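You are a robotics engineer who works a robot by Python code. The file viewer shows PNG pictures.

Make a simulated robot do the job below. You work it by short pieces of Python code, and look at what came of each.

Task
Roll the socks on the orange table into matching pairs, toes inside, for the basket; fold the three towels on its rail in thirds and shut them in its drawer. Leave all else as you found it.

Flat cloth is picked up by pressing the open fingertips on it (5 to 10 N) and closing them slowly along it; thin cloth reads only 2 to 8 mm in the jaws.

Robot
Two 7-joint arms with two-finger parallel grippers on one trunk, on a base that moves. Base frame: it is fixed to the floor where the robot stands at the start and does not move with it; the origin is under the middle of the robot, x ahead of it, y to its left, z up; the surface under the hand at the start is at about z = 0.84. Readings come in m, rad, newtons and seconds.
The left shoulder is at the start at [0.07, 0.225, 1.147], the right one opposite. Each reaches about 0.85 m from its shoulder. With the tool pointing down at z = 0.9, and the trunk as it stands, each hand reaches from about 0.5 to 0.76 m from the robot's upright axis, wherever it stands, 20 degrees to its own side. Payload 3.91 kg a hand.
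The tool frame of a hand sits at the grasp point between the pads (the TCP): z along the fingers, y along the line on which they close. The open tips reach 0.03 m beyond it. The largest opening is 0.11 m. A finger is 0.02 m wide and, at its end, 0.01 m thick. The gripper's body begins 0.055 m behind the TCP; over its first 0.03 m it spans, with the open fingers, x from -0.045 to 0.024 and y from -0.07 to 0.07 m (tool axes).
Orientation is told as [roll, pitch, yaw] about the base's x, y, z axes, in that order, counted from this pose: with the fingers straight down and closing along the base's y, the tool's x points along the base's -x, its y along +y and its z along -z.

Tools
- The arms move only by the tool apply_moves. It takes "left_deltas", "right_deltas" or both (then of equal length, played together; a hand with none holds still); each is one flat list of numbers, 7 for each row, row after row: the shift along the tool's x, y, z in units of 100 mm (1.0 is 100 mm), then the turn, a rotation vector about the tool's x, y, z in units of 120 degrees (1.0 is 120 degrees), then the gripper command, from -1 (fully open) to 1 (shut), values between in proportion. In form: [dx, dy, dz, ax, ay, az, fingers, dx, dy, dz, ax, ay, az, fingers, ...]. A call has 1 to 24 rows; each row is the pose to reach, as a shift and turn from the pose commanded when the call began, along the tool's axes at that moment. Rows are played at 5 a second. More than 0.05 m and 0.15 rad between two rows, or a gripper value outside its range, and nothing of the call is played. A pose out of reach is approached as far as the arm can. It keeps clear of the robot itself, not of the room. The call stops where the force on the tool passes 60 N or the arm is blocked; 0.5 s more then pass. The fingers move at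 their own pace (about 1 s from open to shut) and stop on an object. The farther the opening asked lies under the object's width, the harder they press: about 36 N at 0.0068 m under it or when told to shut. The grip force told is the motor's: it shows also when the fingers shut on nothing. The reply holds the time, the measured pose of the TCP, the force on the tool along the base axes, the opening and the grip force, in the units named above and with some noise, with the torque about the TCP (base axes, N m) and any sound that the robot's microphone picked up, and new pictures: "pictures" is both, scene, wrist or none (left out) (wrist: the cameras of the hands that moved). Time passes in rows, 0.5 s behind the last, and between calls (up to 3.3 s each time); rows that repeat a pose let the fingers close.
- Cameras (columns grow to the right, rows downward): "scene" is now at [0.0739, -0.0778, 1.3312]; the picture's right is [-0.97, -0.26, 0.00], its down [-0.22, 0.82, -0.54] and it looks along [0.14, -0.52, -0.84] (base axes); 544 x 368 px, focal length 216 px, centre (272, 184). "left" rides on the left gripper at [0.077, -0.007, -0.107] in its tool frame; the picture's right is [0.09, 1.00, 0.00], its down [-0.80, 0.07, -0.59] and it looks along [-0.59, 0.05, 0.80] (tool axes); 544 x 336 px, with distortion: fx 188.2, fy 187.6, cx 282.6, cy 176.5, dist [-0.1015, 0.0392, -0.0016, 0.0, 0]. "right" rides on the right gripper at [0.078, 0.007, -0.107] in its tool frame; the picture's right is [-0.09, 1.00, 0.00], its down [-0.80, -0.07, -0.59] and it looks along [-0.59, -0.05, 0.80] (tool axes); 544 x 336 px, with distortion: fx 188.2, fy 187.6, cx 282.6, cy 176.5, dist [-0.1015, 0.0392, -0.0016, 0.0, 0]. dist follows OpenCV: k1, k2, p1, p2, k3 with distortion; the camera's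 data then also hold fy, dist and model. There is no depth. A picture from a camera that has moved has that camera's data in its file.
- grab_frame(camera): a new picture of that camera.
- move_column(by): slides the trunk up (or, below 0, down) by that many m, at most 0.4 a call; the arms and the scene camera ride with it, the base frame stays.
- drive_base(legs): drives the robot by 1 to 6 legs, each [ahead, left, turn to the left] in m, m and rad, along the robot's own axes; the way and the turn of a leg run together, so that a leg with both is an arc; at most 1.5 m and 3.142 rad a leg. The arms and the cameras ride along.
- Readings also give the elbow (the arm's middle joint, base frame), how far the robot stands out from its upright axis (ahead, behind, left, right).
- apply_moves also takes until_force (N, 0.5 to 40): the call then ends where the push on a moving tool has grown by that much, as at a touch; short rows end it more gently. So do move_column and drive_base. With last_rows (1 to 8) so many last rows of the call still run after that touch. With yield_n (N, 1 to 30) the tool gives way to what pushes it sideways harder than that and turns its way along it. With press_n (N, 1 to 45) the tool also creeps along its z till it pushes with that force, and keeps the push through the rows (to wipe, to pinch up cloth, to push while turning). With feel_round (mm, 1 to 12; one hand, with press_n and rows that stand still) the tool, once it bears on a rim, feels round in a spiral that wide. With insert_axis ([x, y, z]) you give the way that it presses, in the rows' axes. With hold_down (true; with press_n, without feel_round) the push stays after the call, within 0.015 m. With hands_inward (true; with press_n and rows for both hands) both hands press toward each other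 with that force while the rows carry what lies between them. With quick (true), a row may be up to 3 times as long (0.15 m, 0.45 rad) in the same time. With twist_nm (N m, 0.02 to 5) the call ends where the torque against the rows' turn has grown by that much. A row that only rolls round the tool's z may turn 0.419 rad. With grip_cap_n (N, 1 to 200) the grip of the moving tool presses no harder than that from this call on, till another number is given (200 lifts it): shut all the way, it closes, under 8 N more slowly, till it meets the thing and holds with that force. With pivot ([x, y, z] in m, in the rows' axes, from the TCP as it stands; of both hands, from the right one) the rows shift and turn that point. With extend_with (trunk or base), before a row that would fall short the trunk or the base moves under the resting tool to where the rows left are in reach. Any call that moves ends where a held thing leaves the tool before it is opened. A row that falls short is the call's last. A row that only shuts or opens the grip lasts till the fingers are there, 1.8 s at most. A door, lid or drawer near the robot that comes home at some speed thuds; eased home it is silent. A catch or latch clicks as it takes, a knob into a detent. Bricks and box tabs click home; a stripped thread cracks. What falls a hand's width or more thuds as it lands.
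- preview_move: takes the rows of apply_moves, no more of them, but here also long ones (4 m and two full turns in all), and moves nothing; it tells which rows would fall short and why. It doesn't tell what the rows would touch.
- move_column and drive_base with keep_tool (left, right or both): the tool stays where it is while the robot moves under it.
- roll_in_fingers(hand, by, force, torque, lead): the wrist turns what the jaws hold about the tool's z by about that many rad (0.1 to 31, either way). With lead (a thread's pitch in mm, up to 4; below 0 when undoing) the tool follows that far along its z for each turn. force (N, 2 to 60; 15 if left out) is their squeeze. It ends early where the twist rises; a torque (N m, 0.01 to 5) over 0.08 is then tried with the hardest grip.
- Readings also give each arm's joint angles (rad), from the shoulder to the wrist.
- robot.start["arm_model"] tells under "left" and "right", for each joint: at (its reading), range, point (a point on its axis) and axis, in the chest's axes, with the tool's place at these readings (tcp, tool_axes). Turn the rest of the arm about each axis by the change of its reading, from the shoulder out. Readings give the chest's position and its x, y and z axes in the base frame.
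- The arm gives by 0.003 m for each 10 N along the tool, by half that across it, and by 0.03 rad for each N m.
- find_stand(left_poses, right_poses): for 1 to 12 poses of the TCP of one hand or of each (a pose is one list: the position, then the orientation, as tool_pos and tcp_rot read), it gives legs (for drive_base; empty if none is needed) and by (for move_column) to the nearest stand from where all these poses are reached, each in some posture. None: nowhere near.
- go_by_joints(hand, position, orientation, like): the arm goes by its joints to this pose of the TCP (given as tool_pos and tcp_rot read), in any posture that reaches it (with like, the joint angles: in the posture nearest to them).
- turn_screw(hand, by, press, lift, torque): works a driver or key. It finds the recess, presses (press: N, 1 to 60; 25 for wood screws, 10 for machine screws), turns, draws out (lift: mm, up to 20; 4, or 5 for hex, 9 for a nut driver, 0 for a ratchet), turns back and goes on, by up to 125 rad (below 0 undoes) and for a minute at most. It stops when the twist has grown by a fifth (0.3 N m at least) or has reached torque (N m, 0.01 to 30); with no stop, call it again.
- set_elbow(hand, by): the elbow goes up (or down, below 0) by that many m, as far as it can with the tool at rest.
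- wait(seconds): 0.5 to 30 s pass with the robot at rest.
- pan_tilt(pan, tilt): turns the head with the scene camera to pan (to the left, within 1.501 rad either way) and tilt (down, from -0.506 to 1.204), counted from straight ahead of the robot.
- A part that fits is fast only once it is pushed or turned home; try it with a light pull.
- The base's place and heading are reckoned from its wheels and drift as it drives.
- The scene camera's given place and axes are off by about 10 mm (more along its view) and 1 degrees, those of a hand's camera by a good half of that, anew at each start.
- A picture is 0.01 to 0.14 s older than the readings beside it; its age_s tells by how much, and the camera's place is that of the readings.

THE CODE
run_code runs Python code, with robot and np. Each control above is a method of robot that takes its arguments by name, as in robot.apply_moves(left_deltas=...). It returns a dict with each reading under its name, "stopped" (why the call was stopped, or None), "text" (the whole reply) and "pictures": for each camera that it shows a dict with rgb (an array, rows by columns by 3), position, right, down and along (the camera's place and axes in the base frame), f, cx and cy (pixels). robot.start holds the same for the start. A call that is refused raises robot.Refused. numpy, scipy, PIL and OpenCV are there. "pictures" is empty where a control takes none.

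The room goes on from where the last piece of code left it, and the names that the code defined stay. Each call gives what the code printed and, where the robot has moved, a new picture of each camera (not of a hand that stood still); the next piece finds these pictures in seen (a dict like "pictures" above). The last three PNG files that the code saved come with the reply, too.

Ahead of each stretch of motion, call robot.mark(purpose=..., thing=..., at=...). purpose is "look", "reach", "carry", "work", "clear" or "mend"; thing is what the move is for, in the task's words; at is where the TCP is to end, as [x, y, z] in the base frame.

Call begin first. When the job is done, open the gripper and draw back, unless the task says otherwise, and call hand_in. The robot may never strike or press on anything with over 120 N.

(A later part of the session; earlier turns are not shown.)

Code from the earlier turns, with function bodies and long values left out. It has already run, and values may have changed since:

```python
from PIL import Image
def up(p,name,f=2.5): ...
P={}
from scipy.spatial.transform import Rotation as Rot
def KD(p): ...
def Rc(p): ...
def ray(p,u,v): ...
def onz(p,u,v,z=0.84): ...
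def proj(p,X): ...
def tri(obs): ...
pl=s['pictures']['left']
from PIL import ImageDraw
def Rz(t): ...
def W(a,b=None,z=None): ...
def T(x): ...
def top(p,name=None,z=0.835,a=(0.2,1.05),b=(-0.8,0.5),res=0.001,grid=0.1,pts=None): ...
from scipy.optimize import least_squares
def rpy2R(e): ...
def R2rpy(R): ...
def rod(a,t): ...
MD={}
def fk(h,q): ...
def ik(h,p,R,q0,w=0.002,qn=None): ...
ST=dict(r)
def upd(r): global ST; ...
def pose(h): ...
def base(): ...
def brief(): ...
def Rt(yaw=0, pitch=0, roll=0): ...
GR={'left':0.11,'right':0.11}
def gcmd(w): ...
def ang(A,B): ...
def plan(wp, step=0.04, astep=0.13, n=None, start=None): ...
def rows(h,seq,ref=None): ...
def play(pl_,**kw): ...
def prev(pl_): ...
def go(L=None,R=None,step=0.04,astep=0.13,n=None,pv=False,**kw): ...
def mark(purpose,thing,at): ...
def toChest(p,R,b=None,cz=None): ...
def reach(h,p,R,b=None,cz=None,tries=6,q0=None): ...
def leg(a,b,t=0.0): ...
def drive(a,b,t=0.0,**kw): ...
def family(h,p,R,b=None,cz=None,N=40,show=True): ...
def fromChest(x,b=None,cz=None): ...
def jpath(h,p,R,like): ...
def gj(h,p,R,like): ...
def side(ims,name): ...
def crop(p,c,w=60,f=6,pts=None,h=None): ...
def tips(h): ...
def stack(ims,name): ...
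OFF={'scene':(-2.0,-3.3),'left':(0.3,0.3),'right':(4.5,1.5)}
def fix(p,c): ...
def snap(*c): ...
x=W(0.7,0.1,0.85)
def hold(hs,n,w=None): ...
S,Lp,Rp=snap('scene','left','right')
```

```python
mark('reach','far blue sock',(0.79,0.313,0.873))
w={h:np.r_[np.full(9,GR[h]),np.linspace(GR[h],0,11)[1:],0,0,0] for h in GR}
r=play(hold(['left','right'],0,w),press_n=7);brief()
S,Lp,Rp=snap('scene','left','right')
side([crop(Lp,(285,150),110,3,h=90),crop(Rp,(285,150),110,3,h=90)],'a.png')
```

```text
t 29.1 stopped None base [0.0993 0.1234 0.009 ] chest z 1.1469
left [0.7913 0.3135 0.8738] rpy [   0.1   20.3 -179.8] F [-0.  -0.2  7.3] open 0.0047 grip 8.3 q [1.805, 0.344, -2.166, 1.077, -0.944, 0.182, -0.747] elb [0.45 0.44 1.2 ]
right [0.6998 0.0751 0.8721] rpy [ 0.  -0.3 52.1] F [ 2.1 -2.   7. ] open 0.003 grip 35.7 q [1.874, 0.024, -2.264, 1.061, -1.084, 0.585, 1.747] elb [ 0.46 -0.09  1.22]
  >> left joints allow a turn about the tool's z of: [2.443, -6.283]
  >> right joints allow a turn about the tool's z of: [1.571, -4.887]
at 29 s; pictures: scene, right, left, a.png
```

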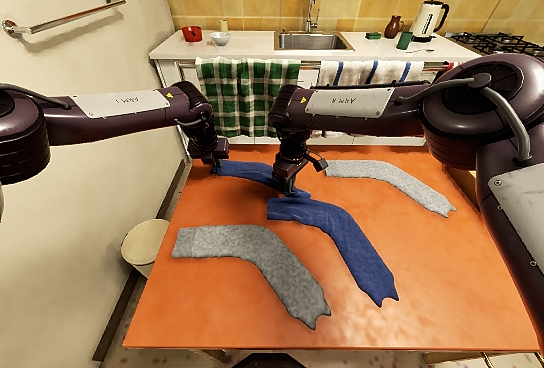

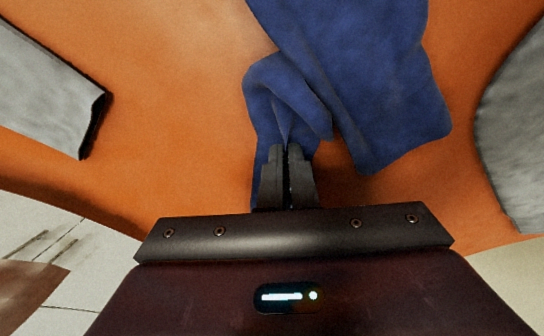

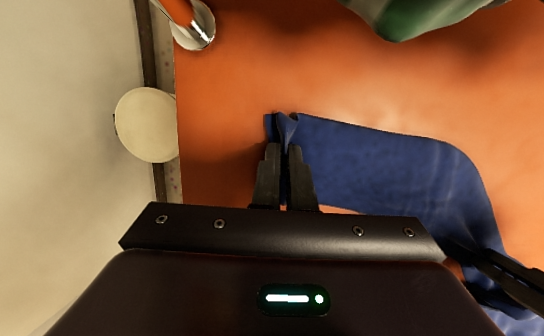

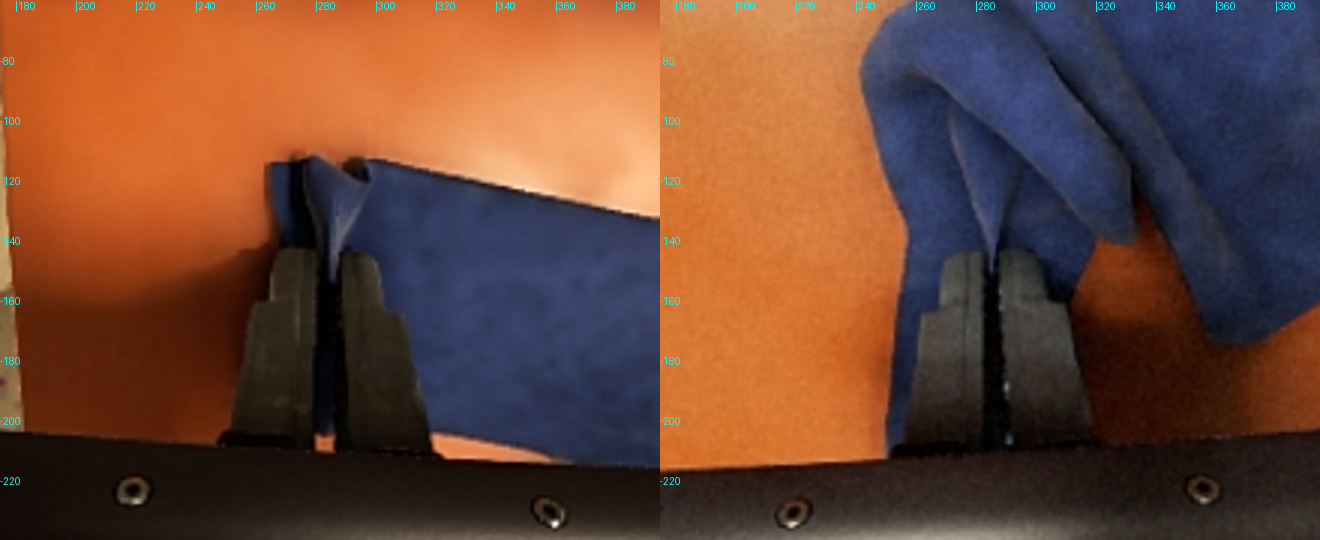

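```python
ZT=0.842
mark('carry','blue sock',(0.60,0.0,1.0))
r=go([((0.785,0.315,0.92),None,0),((0.70,0.23,1.0),Rt(172,10),0)],[((0.71,0.078,0.92),None,0),((0.585,0.02,1.0),Rt(44),0)],step=0.025,n=[3,None]);brief()
S,Lp,Rp=snap('scene','left','right')
top(S,'a.png',z=0.848,a=(0.28,0.98),b=(-0.5,0.45),res=0.0007,grid=0.05)
crop(S,(290,190),110,6,h=80).save('b.png')
```

```text
t 32.1 stopped None base [0.0993 0.1234 0.009 ] chest z 1.1474
left [0.6985 0.2294 0.9963] rpy [  0.    9.8 171.7] F [ 1.1 -0.1 -0.2] open 0.0046 grip 8.0 q [2.066, 0.298, -2.023, 1.312, -1.281, 0.401, -0.714] elb [0.43 0.42 1.28]
right [0.5846 0.0198 0.9974] rpy [ 0.   0.2 44.1] F [ 0.8 -1.1 -0.5] open 0.003 grip 36.0 q [2.258, 0.417, -2.105, 1.742, -1.248, 0.571, 2.054] elb [ 0.39 -0.2   1.32]
  >> left joints allow a turn about the tool's z of: [2.618, -3.84]
  >> right joints allow a turn about the tool's z of: [1.047, -5.236]
at 32 s; pictures: scene, right, left, a.png, b.png
```

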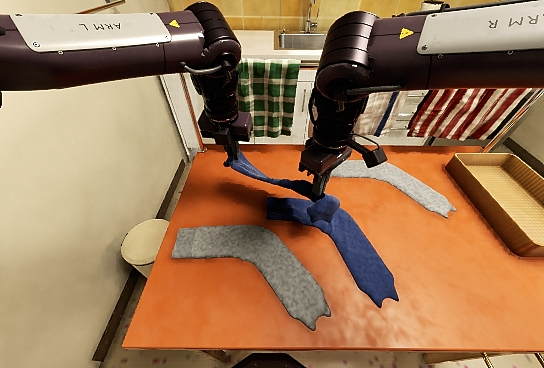

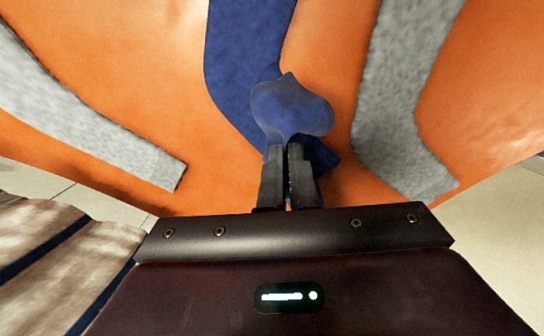

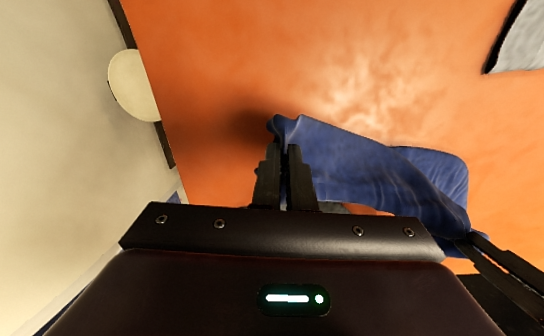

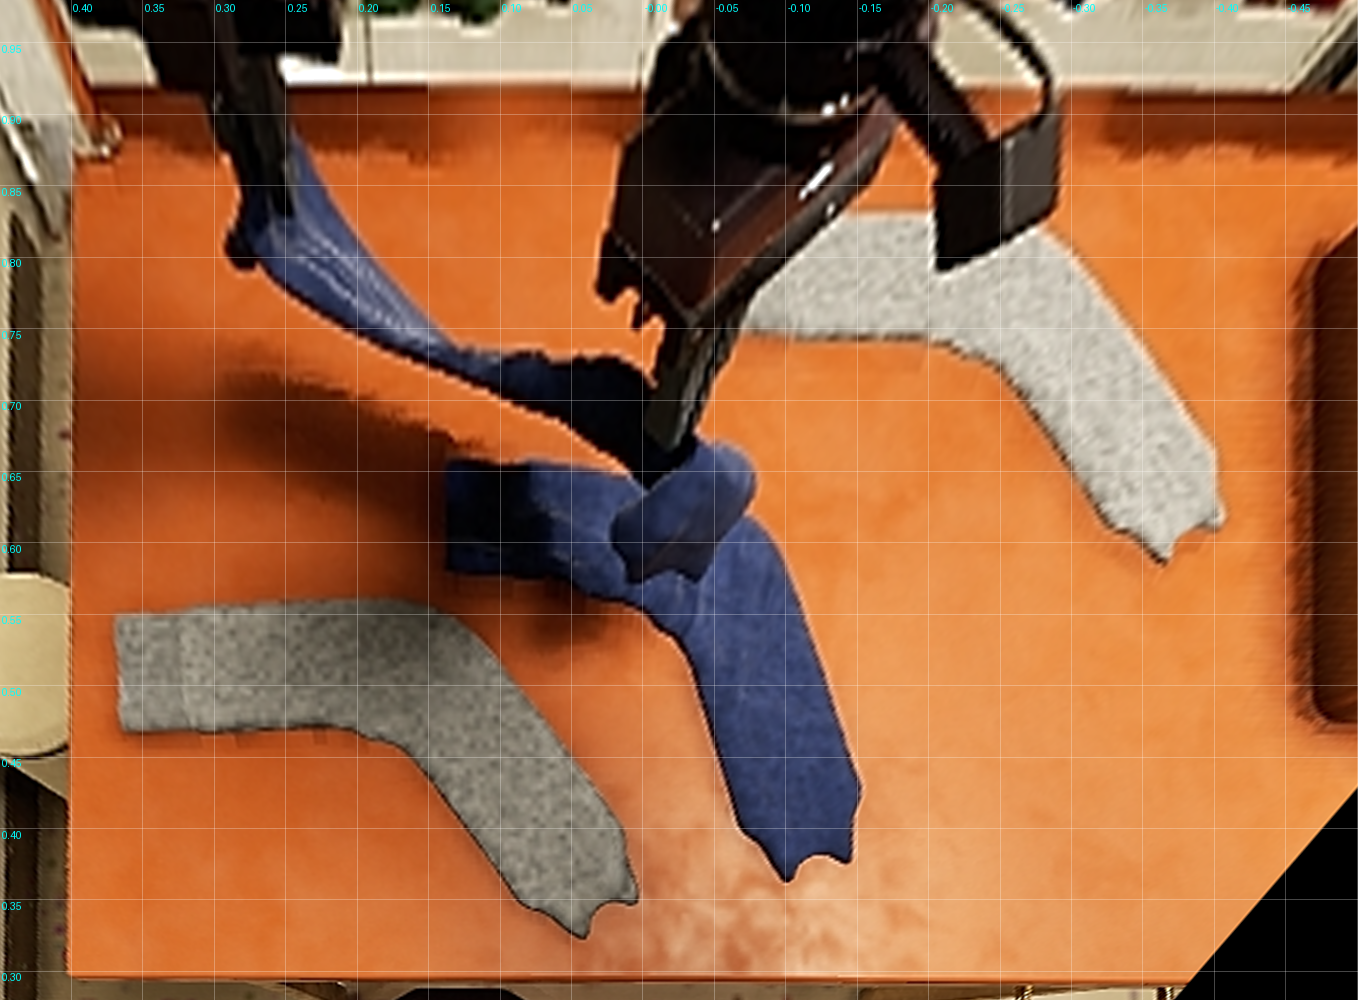

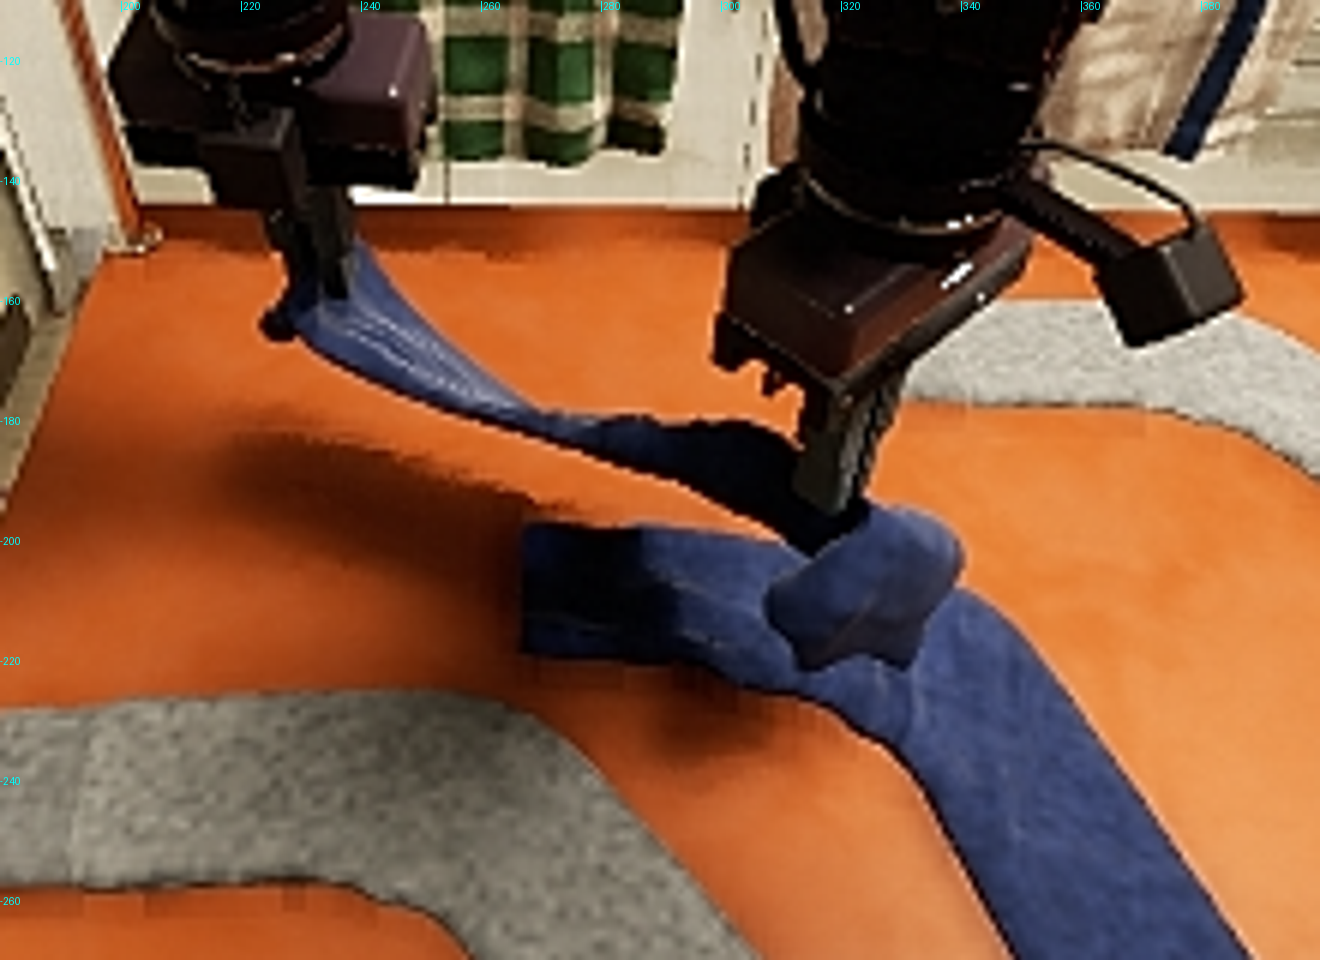

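```python
Lw=[((0.665,0.06,0.985),Rt(166,0),0),((0.635,0.09,0.93),None,0),((0.62,0.105,0.884),None,0)]
Rw=[((0.505,-0.135,0.985),Rt(30),0),((0.47,-0.105,0.93),None,0),((0.477,-0.085,0.884),Rt(25),0)]
go(Lw,Rw,pv=True,step=0.025)
```

```text
13 rows; every row is in reach
at 34 s; pictures: scene
```

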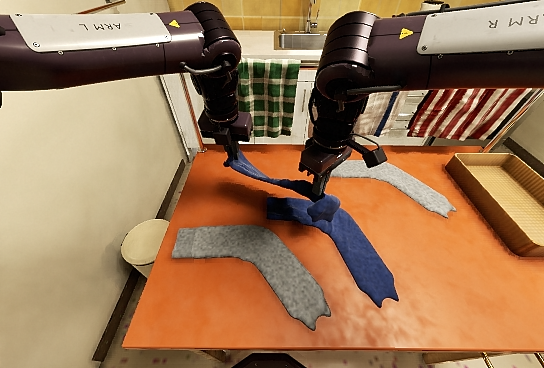

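```python
r=upd(robot.grab_frame(camera='scene')) if False else None
brief()
mark('carry','blue sock onto its mate',(0.477,-0.085,0.884))
r=go(Lw,Rw,step=0.025);brief()
S,Lp,Rp=snap('scene','left','right')
top(S,'a.png',z=0.85,a=(0.28,0.8),b=(-0.3,0.3),res=0.0005,grid=0.05)
side([crop(Lp,(285,140),130,3,h=110),crop(Rp,(285,110),130,3,h=110)],'b.png')
```

```text
t 32.1 stopped None base [0.0993 0.1234 0.009 ] chest z 1.1474
left [0.6985 0.2294 0.9963] rpy [  0.    9.8 171.7] F [ 1.1 -0.1 -0.2] open 0.0046 grip 8.0 q [2.066, 0.298, -2.023, 1.312, -1.281, 0.401, -0.714] elb [0.43 0.42 1.28]
right [0.5846 0.0198 0.9974] rpy [ 0.   0.2 44.1] F [ 0.8 -1.1 -0.5] open 0.003 grip 36.0 q [2.258, 0.417, -2.105, 1.742, -1.248, 0.571, 2.054] elb [ 0.39 -0.2   1.32]
  >> left joints allow a turn about the tool's z of: [2.618, -3.84]
  >> right joints allow a turn about the tool's z of: [1.047, -5.236]
t 37.4 stopped None base [0.0992 0.1233 0.009 ] chest z 1.1462
left [0.6215 0.1057 0.8829] rpy [  0.1  -0.1 166.2] F [0.6 0.3 0.4] open 0.0046 grip 8.0 q [1.908, -0.005, -2.08, 1.307, -1.154, 0.454, -0.496] elb [0.45 0.33 1.24]
right [ 0.4779 -0.0841  0.8842] rpy [-0.2  0.2 24.9] F [-0.9 -1.4 -1.1] open 0.003 grip 35.9 q [2.161, 0.887, -2.239, 2.234, -1.206, 0.164, 2.4] elb [ 0.35 -0.32  1.25]
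  >> left joints allow a turn about the tool's z of: [2.793, -3.665]
  >> right joints allow a turn about the tool's z of: [0.524, -5.411]
at 37 s; pictures: scene, right, left, a.png, b.png
```

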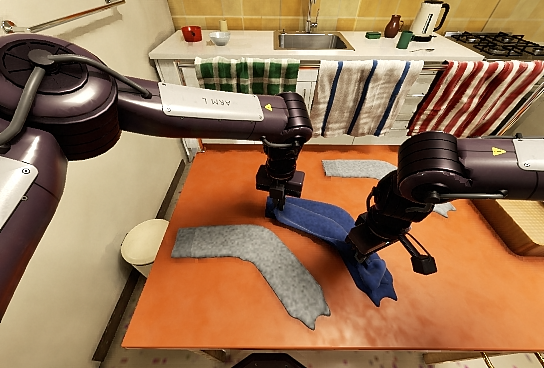

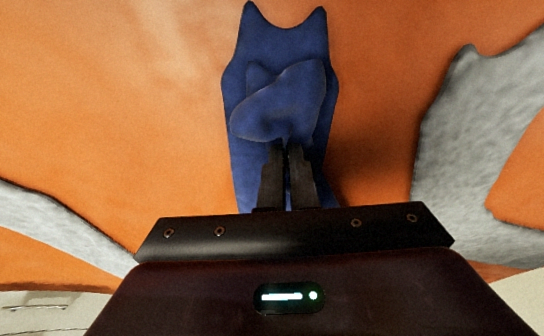

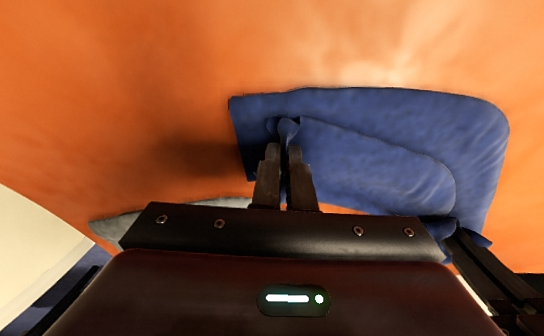

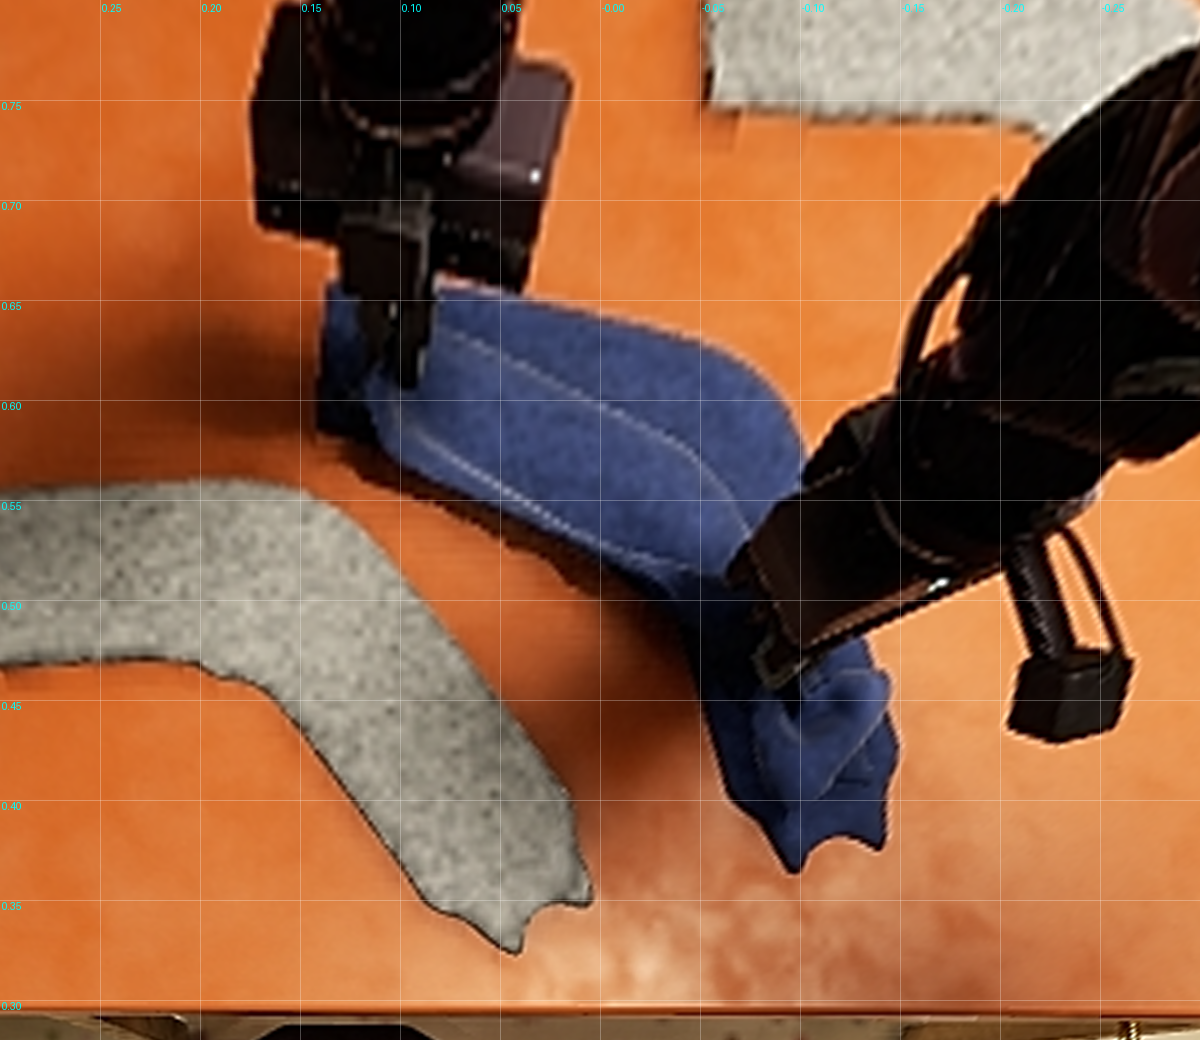

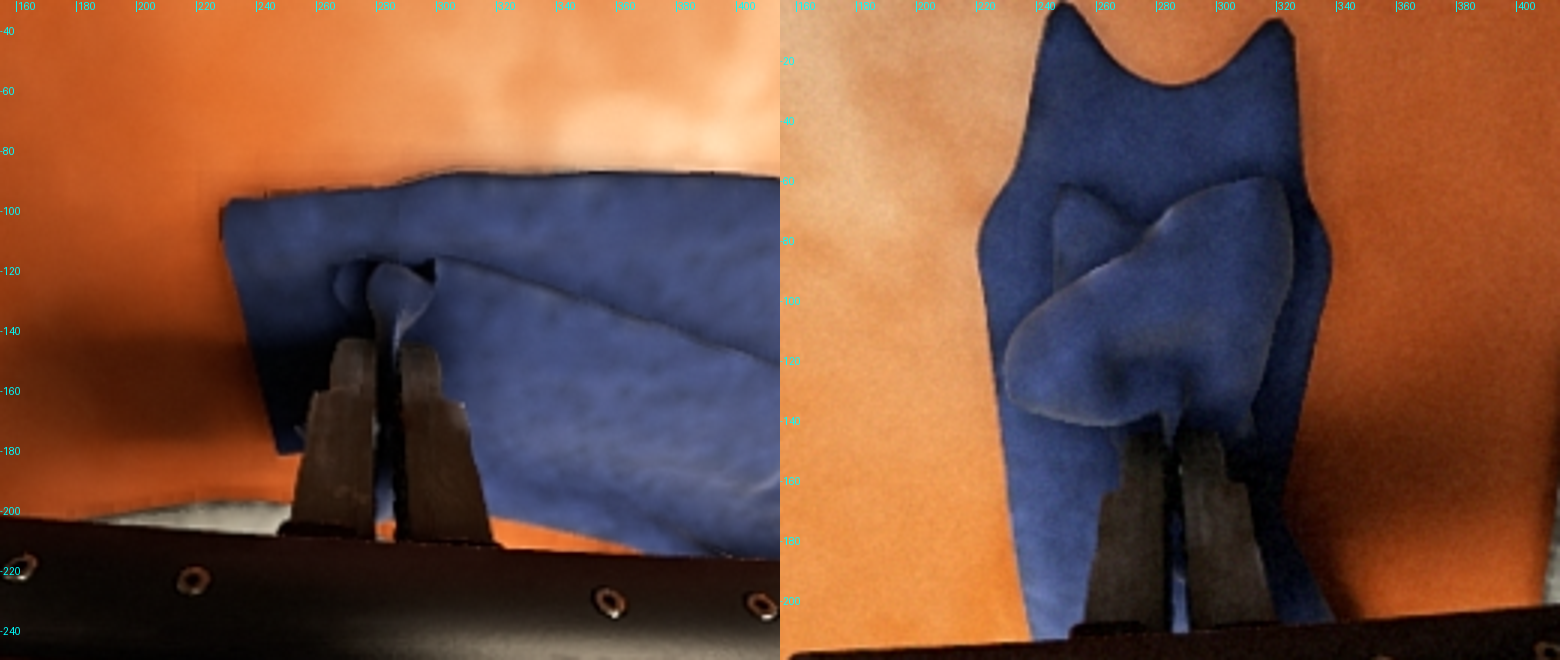

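```python
mark('carry','blue sock onto its mate',(0.49,-0.088,0.881))
go([((0.634,0.108,0.881),None,0),(None,None,0.05),(None,None,0.05),((0.634,0.115,0.95),None,0.06)],
   [((0.490,-0.088,0.881),None,0),(None,None,0.045),(None,None,0.045),((0.48,-0.092,0.95),Rt(40),0.05)],n=[2,4,2,None],step=0.03);brief()
S,Lp,Rp=snap('scene','left','right')
side([top(S,z=0.85,a=(0.3,0.75),b=(-0.22,0.22),res=0.00065,grid=0.05),top(Rp,z=0.85,a=(0.3,0.75),b=(-0.22,0.22),res=0.00065,grid=0.05)],'a.png')
```

```text
t 42.2 stopped None base [0.0993 0.1234 0.009 ] chest z 1.1471
left [0.6331 0.1144 0.9501] rpy [ -0.4   0.  166.1] F [ 1.3  0.7 -1.7] open 0.06 grip 0.0 q [2.026, 0.002, -2.054, 1.272, -1.25, 0.567, -0.569] elb [0.44 0.34 1.27]
right [ 0.4798 -0.0921  0.9497] rpy [ 0.4 -0.1 40. ] F [ 0.2 -0.5 -0.4] open 0.0502 grip 0.2 q [2.332, 0.935, -2.185, 2.248, -1.319, 0.349, 2.1] elb [ 0.32 -0.33  1.27]
  >> left joints allow a turn about the tool's z of: [2.793, -3.665]
  >> right joints allow a turn about the tool's z of: [0.873, -5.061]
at 42 s; pictures: scene, right, left, a.png
```

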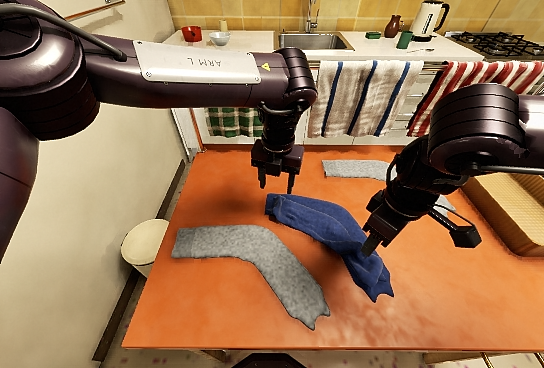

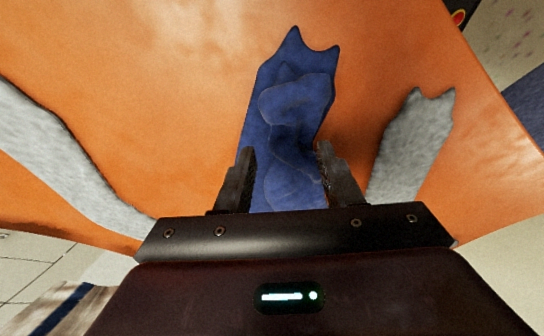

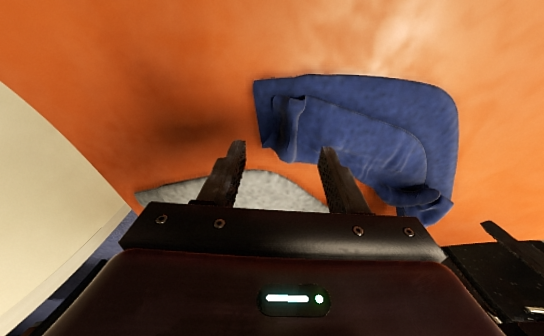

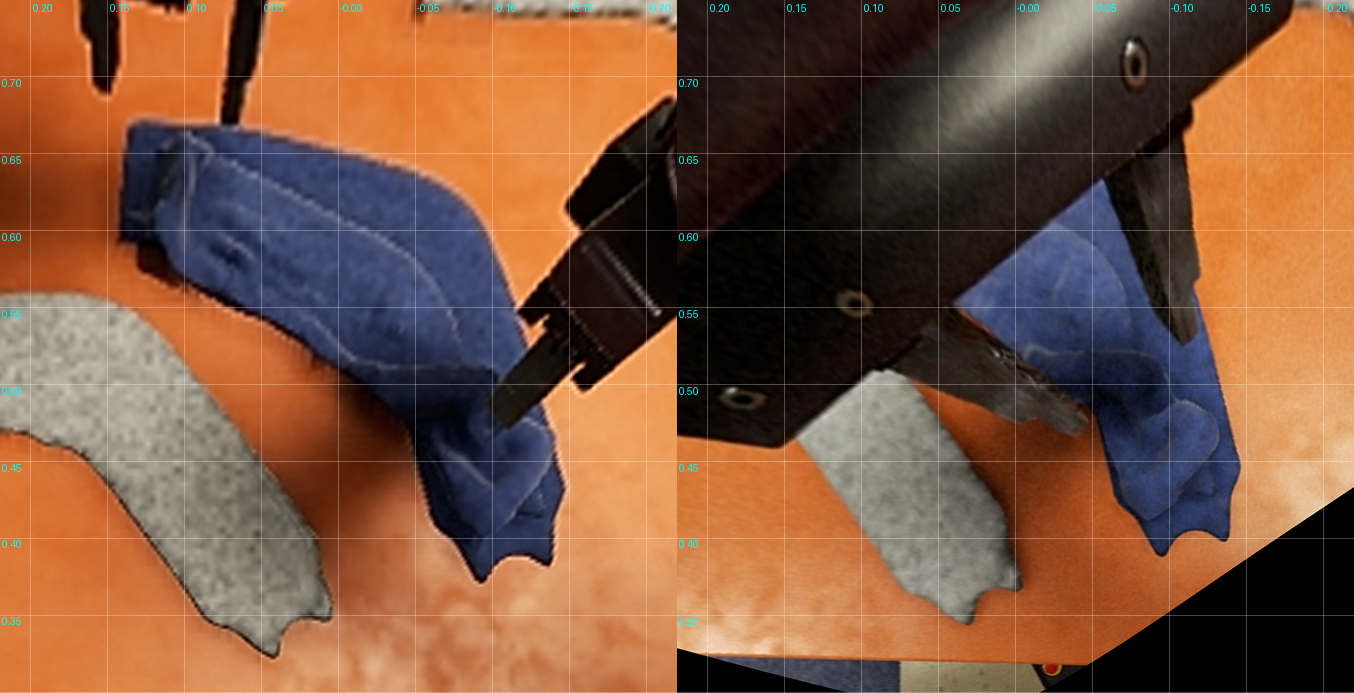

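```python
def enh(I,g=0.6):
    a=np.asarray(I).astype(float)/255;return Image.fromarray((a**g*255).astype(np.uint8))
side([enh(crop(Rp,(290,115),65,5,h=100)),enh(crop(S,(345,250),65,5,h=70))],'a.png')
def Rwind(yaw,roll,down=0):
    # tool z level (tipped down by 'down'), heading yaw; roll 0: closing line level, camera up; roll>0 clockwise seen from behind
    y,d=np.radians(yaw),np.radians(down)
    z=np.array([np.cos(y)*np.cos(d),np.sin(y)*np.cos(d),-np.sin(d)]);x=np.array([0,0,1.])-z*z[2];x/=np.linalg.norm(x)
    return np.array([x,np.cross(z,x),z]).T@Rz(np.radians(roll))
def rollrange(h,p,yaw,b,cz=None,down=0):
    pc,Rc_=toChest(p,Rwind(yaw,0,down),b,cz);rng=np.random.default_rng(1);out=[]
    for i in range(60):
        q0=np.array([1.2,0.7,-1.3,1.5,0,0,0])+rng.normal(size=7)*[0.6,0.4,0.9,0.3,0.6,0.6,0]
        m=MD[h]
        def f(x):
            a,B,_=fk(h,np.r_[x,0]);return np.r_[a-pc,0.3*(B[:,2]-Rc_[:,2]),0.0003*(x-q0[:6])]
        lo,hi=m['rg'][:6,0]+0.05,m['rg'][:6,1]-0.05
        o=least_squares(f,np.clip(q0[:6],lo+1e-3,hi-1e-3),bounds=(lo,hi),max_nfev=40)
        if np.linalg.norm(o.fun[:6])<0.002 and o.x[1]<1.5 and o.x[2]<0.6:
            a,B,pts=fk(h,np.r_[o.x,0]);M=Rc_.T@B;out.append((o.x,np.degrees(np.arctan2(M[1,0],M[0,0])),pts[3]))
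    out.sort(key=lambda x:x[0][2]);return out
for yaw in [-20,-40,-60,-80]:
    o=rollrange('left',(0.52,-0.1,1.05),yaw,(0,0,0))
    print(yaw)
    for x in [o[0],o[len(o)//2],o[-1]]: print('   ',np.round(x[0],2),'roll at q7=0: %.0f'%x[1],np.round(x[2],2))
```

```text
-20
    [ 1.76  0.23 -2.15  1.99  0.68 -1.34] roll at q7=0: -97 [0.36 0.28 0.05]
    [ 0.88  0.23 -1.47  1.94  1.08 -0.9 ] roll at q7=0: -167 [ 0.3   0.28 -0.19]
    [ 0.01 -0.3  -0.8   2.    0.53 -0.49] roll at q7=0: 152 [ 0.08  0.13 -0.28]
-40
    [ 1.98  0.31 -2.36  2.03  0.64 -0.89] roll at q7=0: -82 [0.34 0.31 0.1 ]
    [ 0.93  0.54 -1.33  2.05  0.31 -0.66] roll at q7=0: -130 [ 0.28  0.36 -0.16]
    [ 0.14 -0.06 -0.57  2.05 -0.16 -0.63] roll at q7=0: -173 [ 0.13  0.2  -0.29]
-60
    [ 1.9   0.48 -2.33  1.94  0.63 -0.32] roll at q7=0: -85 [0.33 0.35 0.08]
    [ 1.09  0.67 -1.36  1.97  0.03 -0.2 ] roll at q7=0: -112 [ 0.29  0.4  -0.11]
    [ 0.31 -0.01 -0.32  1.92 -0.82 -0.42] roll at q7=0: -150 [ 0.18  0.22 -0.28]
-80
    [ 1.87  0.48 -2.33  1.74  0.68  0.18] roll at q7=0: -80 [0.33 0.35 0.07]
    [ 1.18  0.66 -1.37  1.77 -0.12  0.3 ] roll at q7=0: -108 [ 0.3   0.4  -0.09]
    [ 0.57  0.13 -0.35  1.68 -1.07 -0.02] roll at q7=0: -141 [ 0.24  0.26 -0.24]
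at 42 s; pictures: a.png
```

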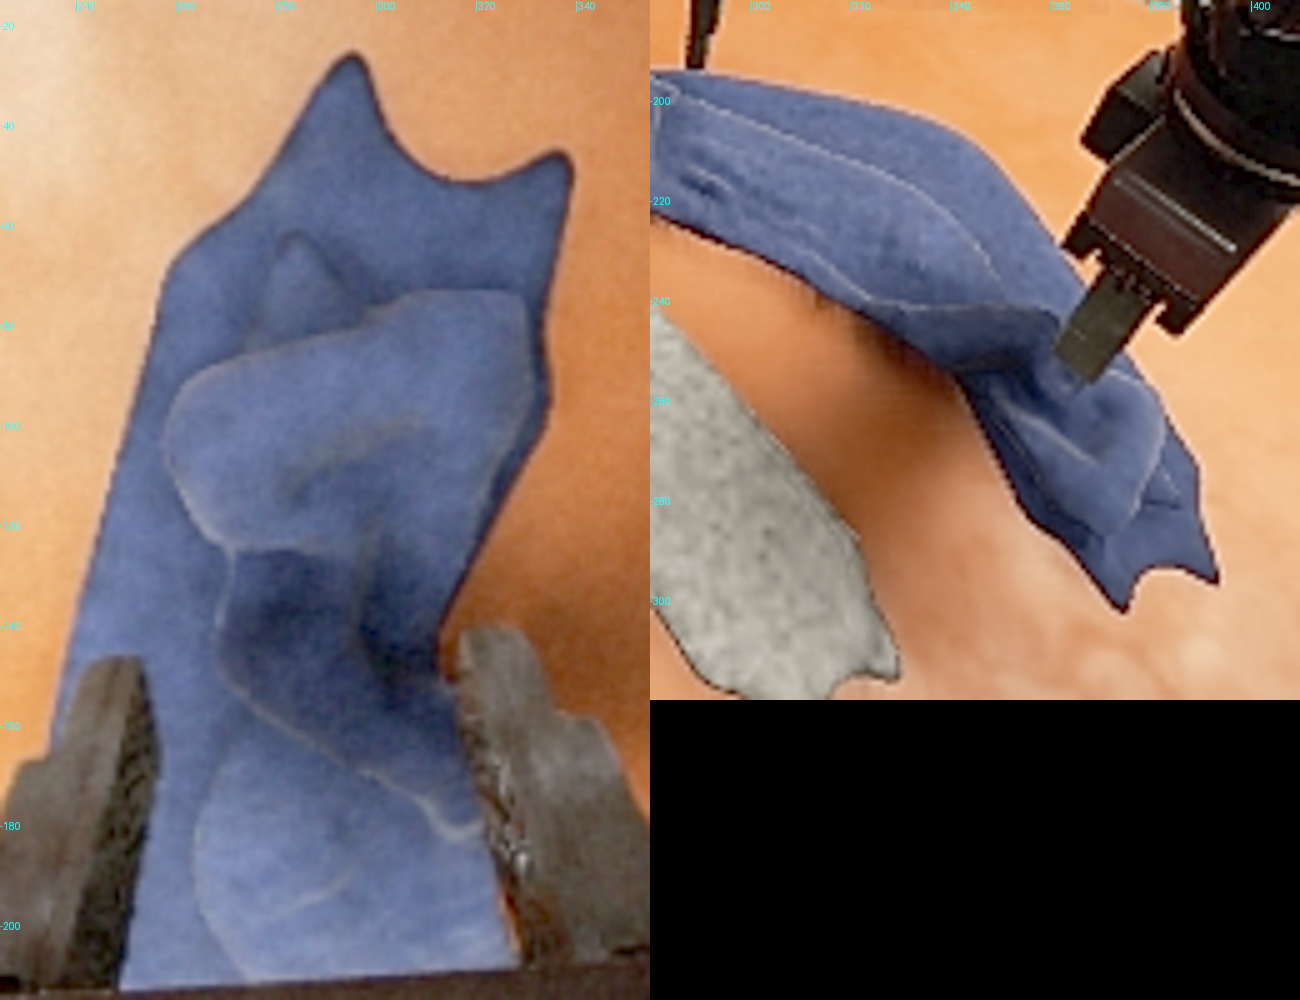

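```python
Sraw=robot.grab_frame(camera='scene')['pictures']['scene'];P['s6']=Sraw
def tipc(p,R,w): return W(np.array([p+R@np.array([0,sg*(w/2+0.004),0.03]) for sg in(-1,1)]))
def tipb(p,R,w): return W(np.array([p+R@np.array([x,sg*(w/2+t),0.03]) for sg in(-1,1) for x in(-0.009,0.009) for t in(0,0.008)]))
L3=(np.array([0.4675,0.0539,0.9515]),Rt(0.4,0.2),0.11);R3=(np.array([0.4048,-0.1961,0.9308]),Rt(0.3,0.2),0.11)
L6=pose('left')+(0.06,);R6=pose('right')+(0.05,)
stack([crop(P['s3'],(350,262),90,7,proj(P['s3'],np.r_[tipb(*L3),tipb(*R3)]),35),crop(Sraw,(320,215),90,7,proj(Sraw,np.r_[tipb(*L6),tipb(*R6)]),45)],'a.png')
print(proj(P['s3'],np.r_[tipc(*L3),tipc(*R3)]),proj(Sraw,np.r_[tipc(*L6),tipc(*R6)]))
for n,p,uv in [('pl ear',fix(pl,'left'),(696/2.5,212/2.5)),('pl ear2',fix(pl,'left'),(601/2.5,229/2.5)),('pl FL',fix(pl,'left'),(1228/2.5,446/2.5)),('Rp ear',Rp,(295,25)),('Rp ear2',Rp,(338,46)),('Rp gear',Rp,(453,88)),('Rp gear2',Rp,(417,87))]:
    print(n,T(onz(p,*uv,0.845)))
```

```text
[[333.417  247.0671]
 [278.3851 247.1163]
 [462.2978 281.6822]
 [403.3057 281.6138]] [[264.9436 188.2051]
 [289.6311 192.953 ]
 [379.7552 235.7667]
 [364.7868 251.131 ]]
pl ear [0.3359 0.0393 0.845 ]
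pl ear2 [0.3597 0.0053 0.845 ]
pl FL [0.3075 0.3835 0.845 ]
Rp ear [ 0.3984 -0.1373  0.845 ]
Rp ear2 [ 0.3883 -0.094   0.845 ]
Rp gear [0.3434 0.0341 0.845 ]
Rp gear2 [0.3656 0.0009 0.845 ]
at 42 s; pictures: a.png
```

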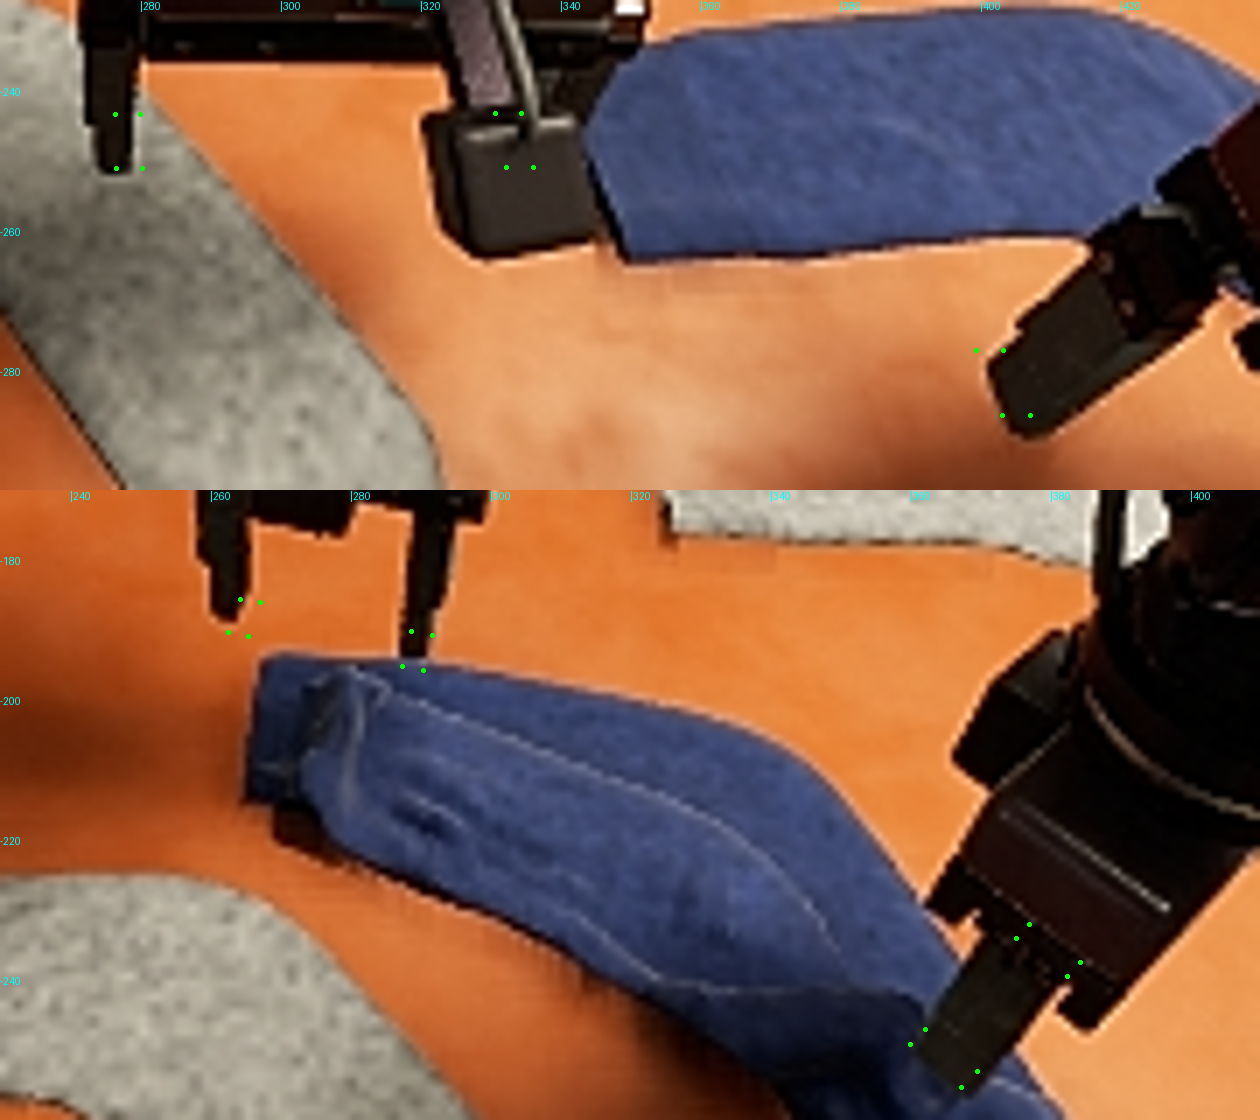

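```python
obs=[]
L5=(np.array([0.7902,0.3313,0.9599]),Rt(-180,19.9,-0.2),0.11);R5=(np.array([0.6549,0.0603,0.96]),Rt(52,0.1,0.3),0.11)
for pic,X,d in [(P['s3'],tipc(*L3)[1],(-2,0.6)),(P['s3'],tipc(*R3)[1],(2,2.5)),(Sraw,tipc(*L6)[0],(-1.8,-1.9)),(Sraw,tipc(*L6)[1],(-0.3,-1.6)),(Sraw,tipc(*R6)[1],(1,1.2)),
   (P['s5'],tipc(*L5)[1],(-2.3,-3.5)),(P['s5'],tipc(*L5)[0],(-3,-3.5)),(P['s5'],tipc(*R5)[0],(-0.5,-2.6)),(P['s5'],tipc(*R5)[1],(-1.2,-2))]:
    obs.append((pic,X,proj(pic,X)[0]+d))
for pic,X,uv in [(P['s3'],(0.338,0.038,0.845),(782,824)),(P['s3'],(0.361,0.004,0.845),(826,786)),(P['s5'],(0.835,0.348,0.848),(521,400)),(P['s5'],(0.755,0.349,0.848),(509,437)),(P['s5'],(0.755,-0.05,0.848),(815,441)),(P['s5'],(0.836,-0.05,0.848),(808,402))]:
    obs.append((pic,W(X),np.array(uv)/2.5))
def app(p,x):
    q=dict(p);R=Rc(p);q['position']=np.array(p['position'])+R@x[:3];R=R@Rot.from_rotvec(x[3:]).as_matrix()
    q['right'],q['down'],q['along']=R[:,0],R[:,1],R[:,2];return q
o=least_squares(lambda x:np.r_[np.concatenate([proj(app(p,x),X)[0]-uv for p,X,uv in obs]),x[:3]/0.015,x[3:]/0.02],np.zeros(6))
print(o.x,np.round(o.fun[:-6].reshape(-1,2),1).tolist())
CAL={'scene':o.x,'left':np.r_[0,0,0,0.3/188,-0.3/188,0],'right':np.r_[0,0,0,1.5/188,-4.5/188,0]}
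def fix(p,c): return app(p,CAL[c])
S=fix(Sraw,'scene')
side([top(S,z=0.847,a=(0.3,0.75),b=(-0.22,0.22),res=0.00065,grid=0.05),top(Rp,z=0.847,a=(0.3,0.75),b=(-0.22,0.22),res=0.00065,grid=0.05)],'a.png')
for b in [(-0.05,-0.05,0),(-0.02,0.0,0)]:
  for cz in [1.147,1.2]:
    print(b,cz)
    print(' R pinch',reach('right',(0.445,-0.10,0.872),Rt(112),b,cz,q0=[2.1,0.5,-2.2,1.8,-1.1,0.3,0.9]))
    print(' R lift',reach('right',(0.50,-0.14,1.05),Rt(135),b,cz,q0=[2.1,0.5,-2.2,1.8,-1.1,0.3,0.9]))
    o=rollrange('left',(0.50,-0.14,1.0),-45,b,cz)
    for x in [o[0],o[len(o)//2],o[-1]]: print('   ',np.round(x[0],2),'roll at q7=0: %.0f'%x[1],np.round(x[2],2))
```

```text
[ 0.0036  0.0023  0.016  -0.0053  0.0011 -0.009 ] [[-0.3, -0.6], [-0.4, -0.2], [-0.0, -0.1], [-0.9, -0.0], [-0.4, -0.3], [0.1, 0.3], [-0.1, -0.0], [0.1, 0.6], [-0.2, 0.4], [1.6, -0.5], [-0.3, 1.2], [0.6, -1.0], [-0.2, 0.1], [0.8, 0.3], [-0.2, -0.4]]
(-0.05, -0.05, 0) 1.147
 R pinch (array([ 1.9578,  0.2314, -2.1438,  1.6   , -1.0796,  0.366 ,  0.9659]), np.float64(6.068324257813728e-07))
 R lift (array([ 2.3391,  0.1577, -2.3026,  1.3701, -1.1736,  0.8549,  0.3129]), np.float64(2.6098281027683e-06))
    [ 1.74  0.4  -2.32  1.87  0.72 -0.61] roll at q7=0: -92 [0.35 0.33 0.03]
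    [ 0.96  0.59 -1.42  1.9   0.29 -0.41] roll at q7=0: -124 [ 0.28  0.38 -0.15]
    [ 0.15 -0.05 -0.41  1.9  -0.41 -0.44] roll at q7=0: -169 [ 0.13  0.2  -0.29]
(-0.05, -0.05, 0) 1.2
 R pinch (array([ 1.8495,  0.204 , -2.1874,  1.5513, -1.0154,  0.2865,  0.9582]), np.float64(6.805553522197443e-07))
 R lift (array([ 2.233 ,  0.1987, -2.271 ,  1.4201, -1.1306,  0.7221,  0.365 ]), np.float64(2.0062392003477365e-06))
    [ 1.66  0.29 -2.45  1.76  0.88 -0.61] roll at q7=0: -94 [0.36 0.3  0.01]
    [ 0.85  0.56 -1.44  1.81  0.37 -0.3 ] roll at q7=0: -129 [ 0.27  0.37 -0.17]
    [ 0.07 -0.06 -0.4   1.81 -0.41 -0.32] roll at q7=0: -174 [ 0.11  0.2  -0.3 ]
(-0.02, 0.0, 0) 1.147
 R pinch (array([ 2.0082,  0.4087, -2.1748,  1.805 , -1.0728,  0.2985,  0.9647]), np.float64(1.499933756028575e-07))
 R lift (array([ 2.3792,  0.3619, -2.2526,  1.562 , -1.2514,  0.7492,  0.2729]), np.float64(1.7821381370452233e-06))
    [ 1.82  0.18 -2.39  1.86  0.76 -0.8 ] roll at q7=0: -87 [0.36 0.27 0.06]
    [ 0.9   0.44 -1.42  1.89  0.35 -0.51] roll at q7=0: -131 [ 0.29  0.34 -0.17]
    [ 0.1  -0.11 -0.57  1.9  -0.24 -0.47] roll at q7=0: -176 [ 0.11  0.18 -0.29]
(-0.02, 0.0, 0) 1.2
 R pinch (array([ 1.896 ,  0.3777, -2.221 ,  1.7551, -1.0021,  0.2089,  0.9532]), np.float64(2.679335226918945e-07))
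 R lift (array([ 2.2821,  0.3934, -2.2529,  1.6164, -1.1757,  0.634 ,  0.3374]), np.float64(1.3119363994306583e-06))
    [ 1.65  0.15 -2.42  1.75  0.89 -0.76] roll at q7=0: -94 [0.37 0.26 0.01]
    [ 0.8   0.42 -1.45  1.8   0.43 -0.39] roll at q7=0: -136 [ 0.27  0.33 -0.19]
    [ 0.03 -0.11 -0.54  1.81 -0.25 -0.33] roll at q7=0: -180 [ 0.09  0.18 -0.3 ]
at 42 s; pictures: a.png
```

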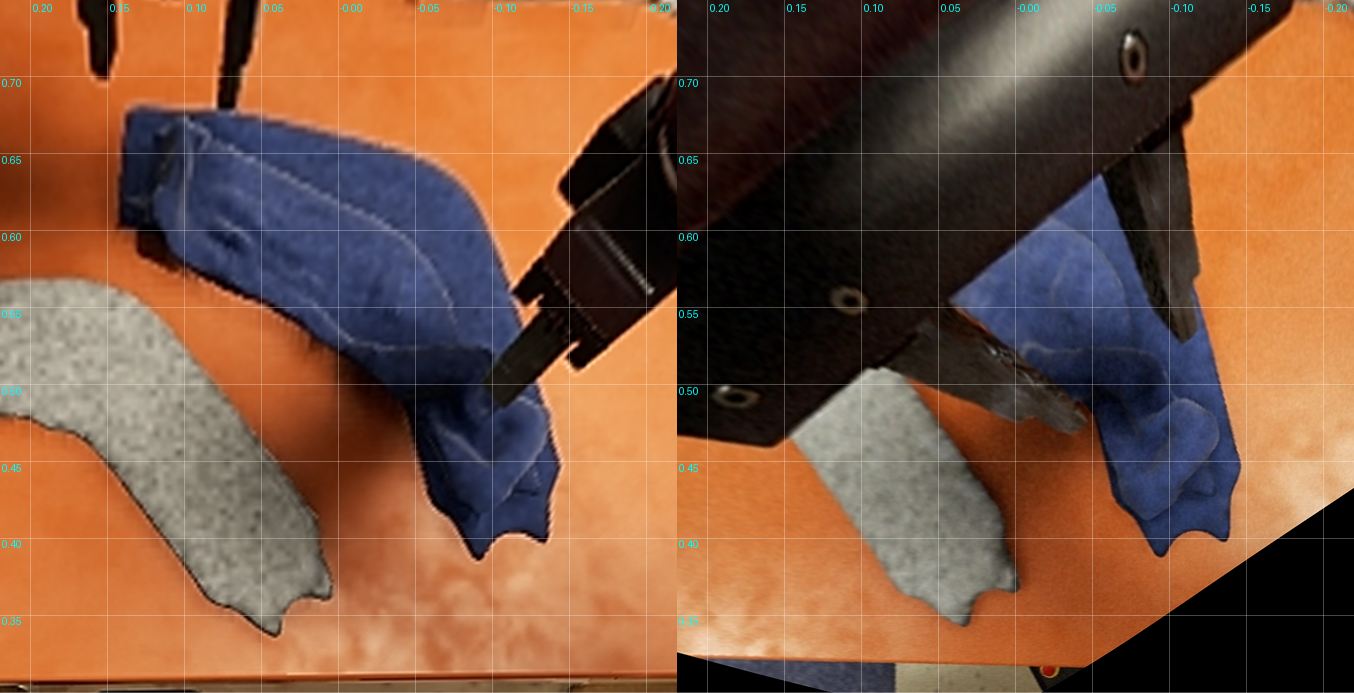

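```python
mark('reach','toes of the blue socks',(0.35,-0.235,0.95))
r=drive(-0.03,-0.02);brief()
def hull(p,R,w=0.11):
    pts=[[x,sg*(w/2+t),z] for sg in(-1,1) for x in(-0.01,0.01) for t,z in((0,0.03),(0.01,0.03),(0.02,-0.055))]
    pts+=[[x,y,z] for x in(-0.045,0.024) for y in(-0.07,0.07) for z in(-0.055,-0.11)]
    pts+=[[x,y,z] for x in(0.06,0.105) for y in(-0.03,0.03) for z in(-0.09,-0.135)]
    pts+=[[0.05*np.cos(t),0.05*np.sin(t),z] for t in np.arange(8)*np.pi/4 for z in(-0.15,-0.22)]
    return np.array(p)+np.array(pts)@R.T
def jseq(h,q1,n,w1,q0=None):
    q0=np.array(ST[h+'_joint angles']) if q0 is None else q0;b=base();out=[]
    a0=fromChest(fk(h,q0)[0]);d0=pose(h)[0]-a0
    for t in np.linspace(0,1,n+1)[1:]:
        a,B,_=fk(h,q0+(q1-q0)*t);out.append((fromChest(a)+d0*(1-t),Rz(b[2])@B,GR[h]+(w1-GR[h])*t))
    return out
def info(h,seq):
    p,R=pose(h);P_=np.array([p]+[x[0] for x in seq]);RR=[R]+[x[1] for x in seq]
    print(h,len(seq),'max step',np.linalg.norm(np.diff(P_,axis=0),axis=1).max().round(3),'max turn',round(max(ang(a,b) for a,b in zip(RR,RR[1:])),3),'lowest',round(min(hull(*x)[:,2].min() for x in seq),3))
pc,Rc_=toChest((0.47,0.07,1.03),Rwind(-45,-335))
qW,e=ik('left',pc,Rc_,np.array([0.2,0.1,-0.5,2.0,-0.3,-0.5,2.9]),w=0.0005);print(qW,e)
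sq=jseq('left',qW,30,0.07);info('left',sq)
for x in sq[::4]: print(x[0],np.round(x[1][:,2],2),hull(*x)[:,2].min().round(3))
prev({'left':sq})
```

```text
t 44.2 stopped None base [-0.0396 -0.0232  0.    ] chest z 1.1471
left [ 0.4993 -0.0379  0.951 ] rpy [ -0.3  -0.1 165.7] F [ 1.1  1.1 -1.2] open 0.06 grip 0.0 q [2.026, 0.003, -2.053, 1.271, -1.25, 0.571, -0.572] elb [0.31 0.19 1.27]
right [ 0.3442 -0.2439  0.9501] rpy [ 0.4 -0.2 39.6] F [ 2.1 -1.2  0.6] open 0.0502 grip 0.1 q [2.334, 0.939, -2.185, 2.25, -1.321, 0.347, 2.1] elb [ 0.18 -0.48  1.27]
[ 0.065  -0.3714  0.3922  2.1276 -1.2997 -0.4637  2.972 ] 0.030881455231166983
left 30 max step 0.05 max turn 0.209 lowest 0.876
[ 0.4711 -0.0702  0.9347] [-0.04 -0.05 -1.  ] 0.902
[ 0.3509 -0.1829  0.9182] [-0.23 -0.26 -0.94] 0.878
[ 0.2534 -0.2598  0.9728] [-0.4  -0.49 -0.77] 0.931
[ 0.2145 -0.2918  1.0693] [-0.49 -0.72 -0.49] 1.019
[ 0.2473 -0.2746  1.1613] [-0.41 -0.9  -0.15] 1.067
[ 0.3336 -0.2098  1.202 ] [-0.14 -0.98  0.14] 1.098
[ 0.4287 -0.1053  1.1631] [ 0.27 -0.93  0.26] 1.059
[0.477  0.0252 1.0502] [ 0.66 -0.74  0.12] 0.959
30 rows; left hand would fall short: row 6, 7, 8, 9, 10, 11, 12, 13, 14, 15, 16, 17, 18, 19, 20, 21, 22, 23, 24 (row 6: the arm would meet the other arm; short by 0.01 m and 0.035 rad; another posture of the arm reaches the last pose; with extend_with the robot looks for a place from which the rows are in reach)
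at 44 s; pictures: scene, right, left
```

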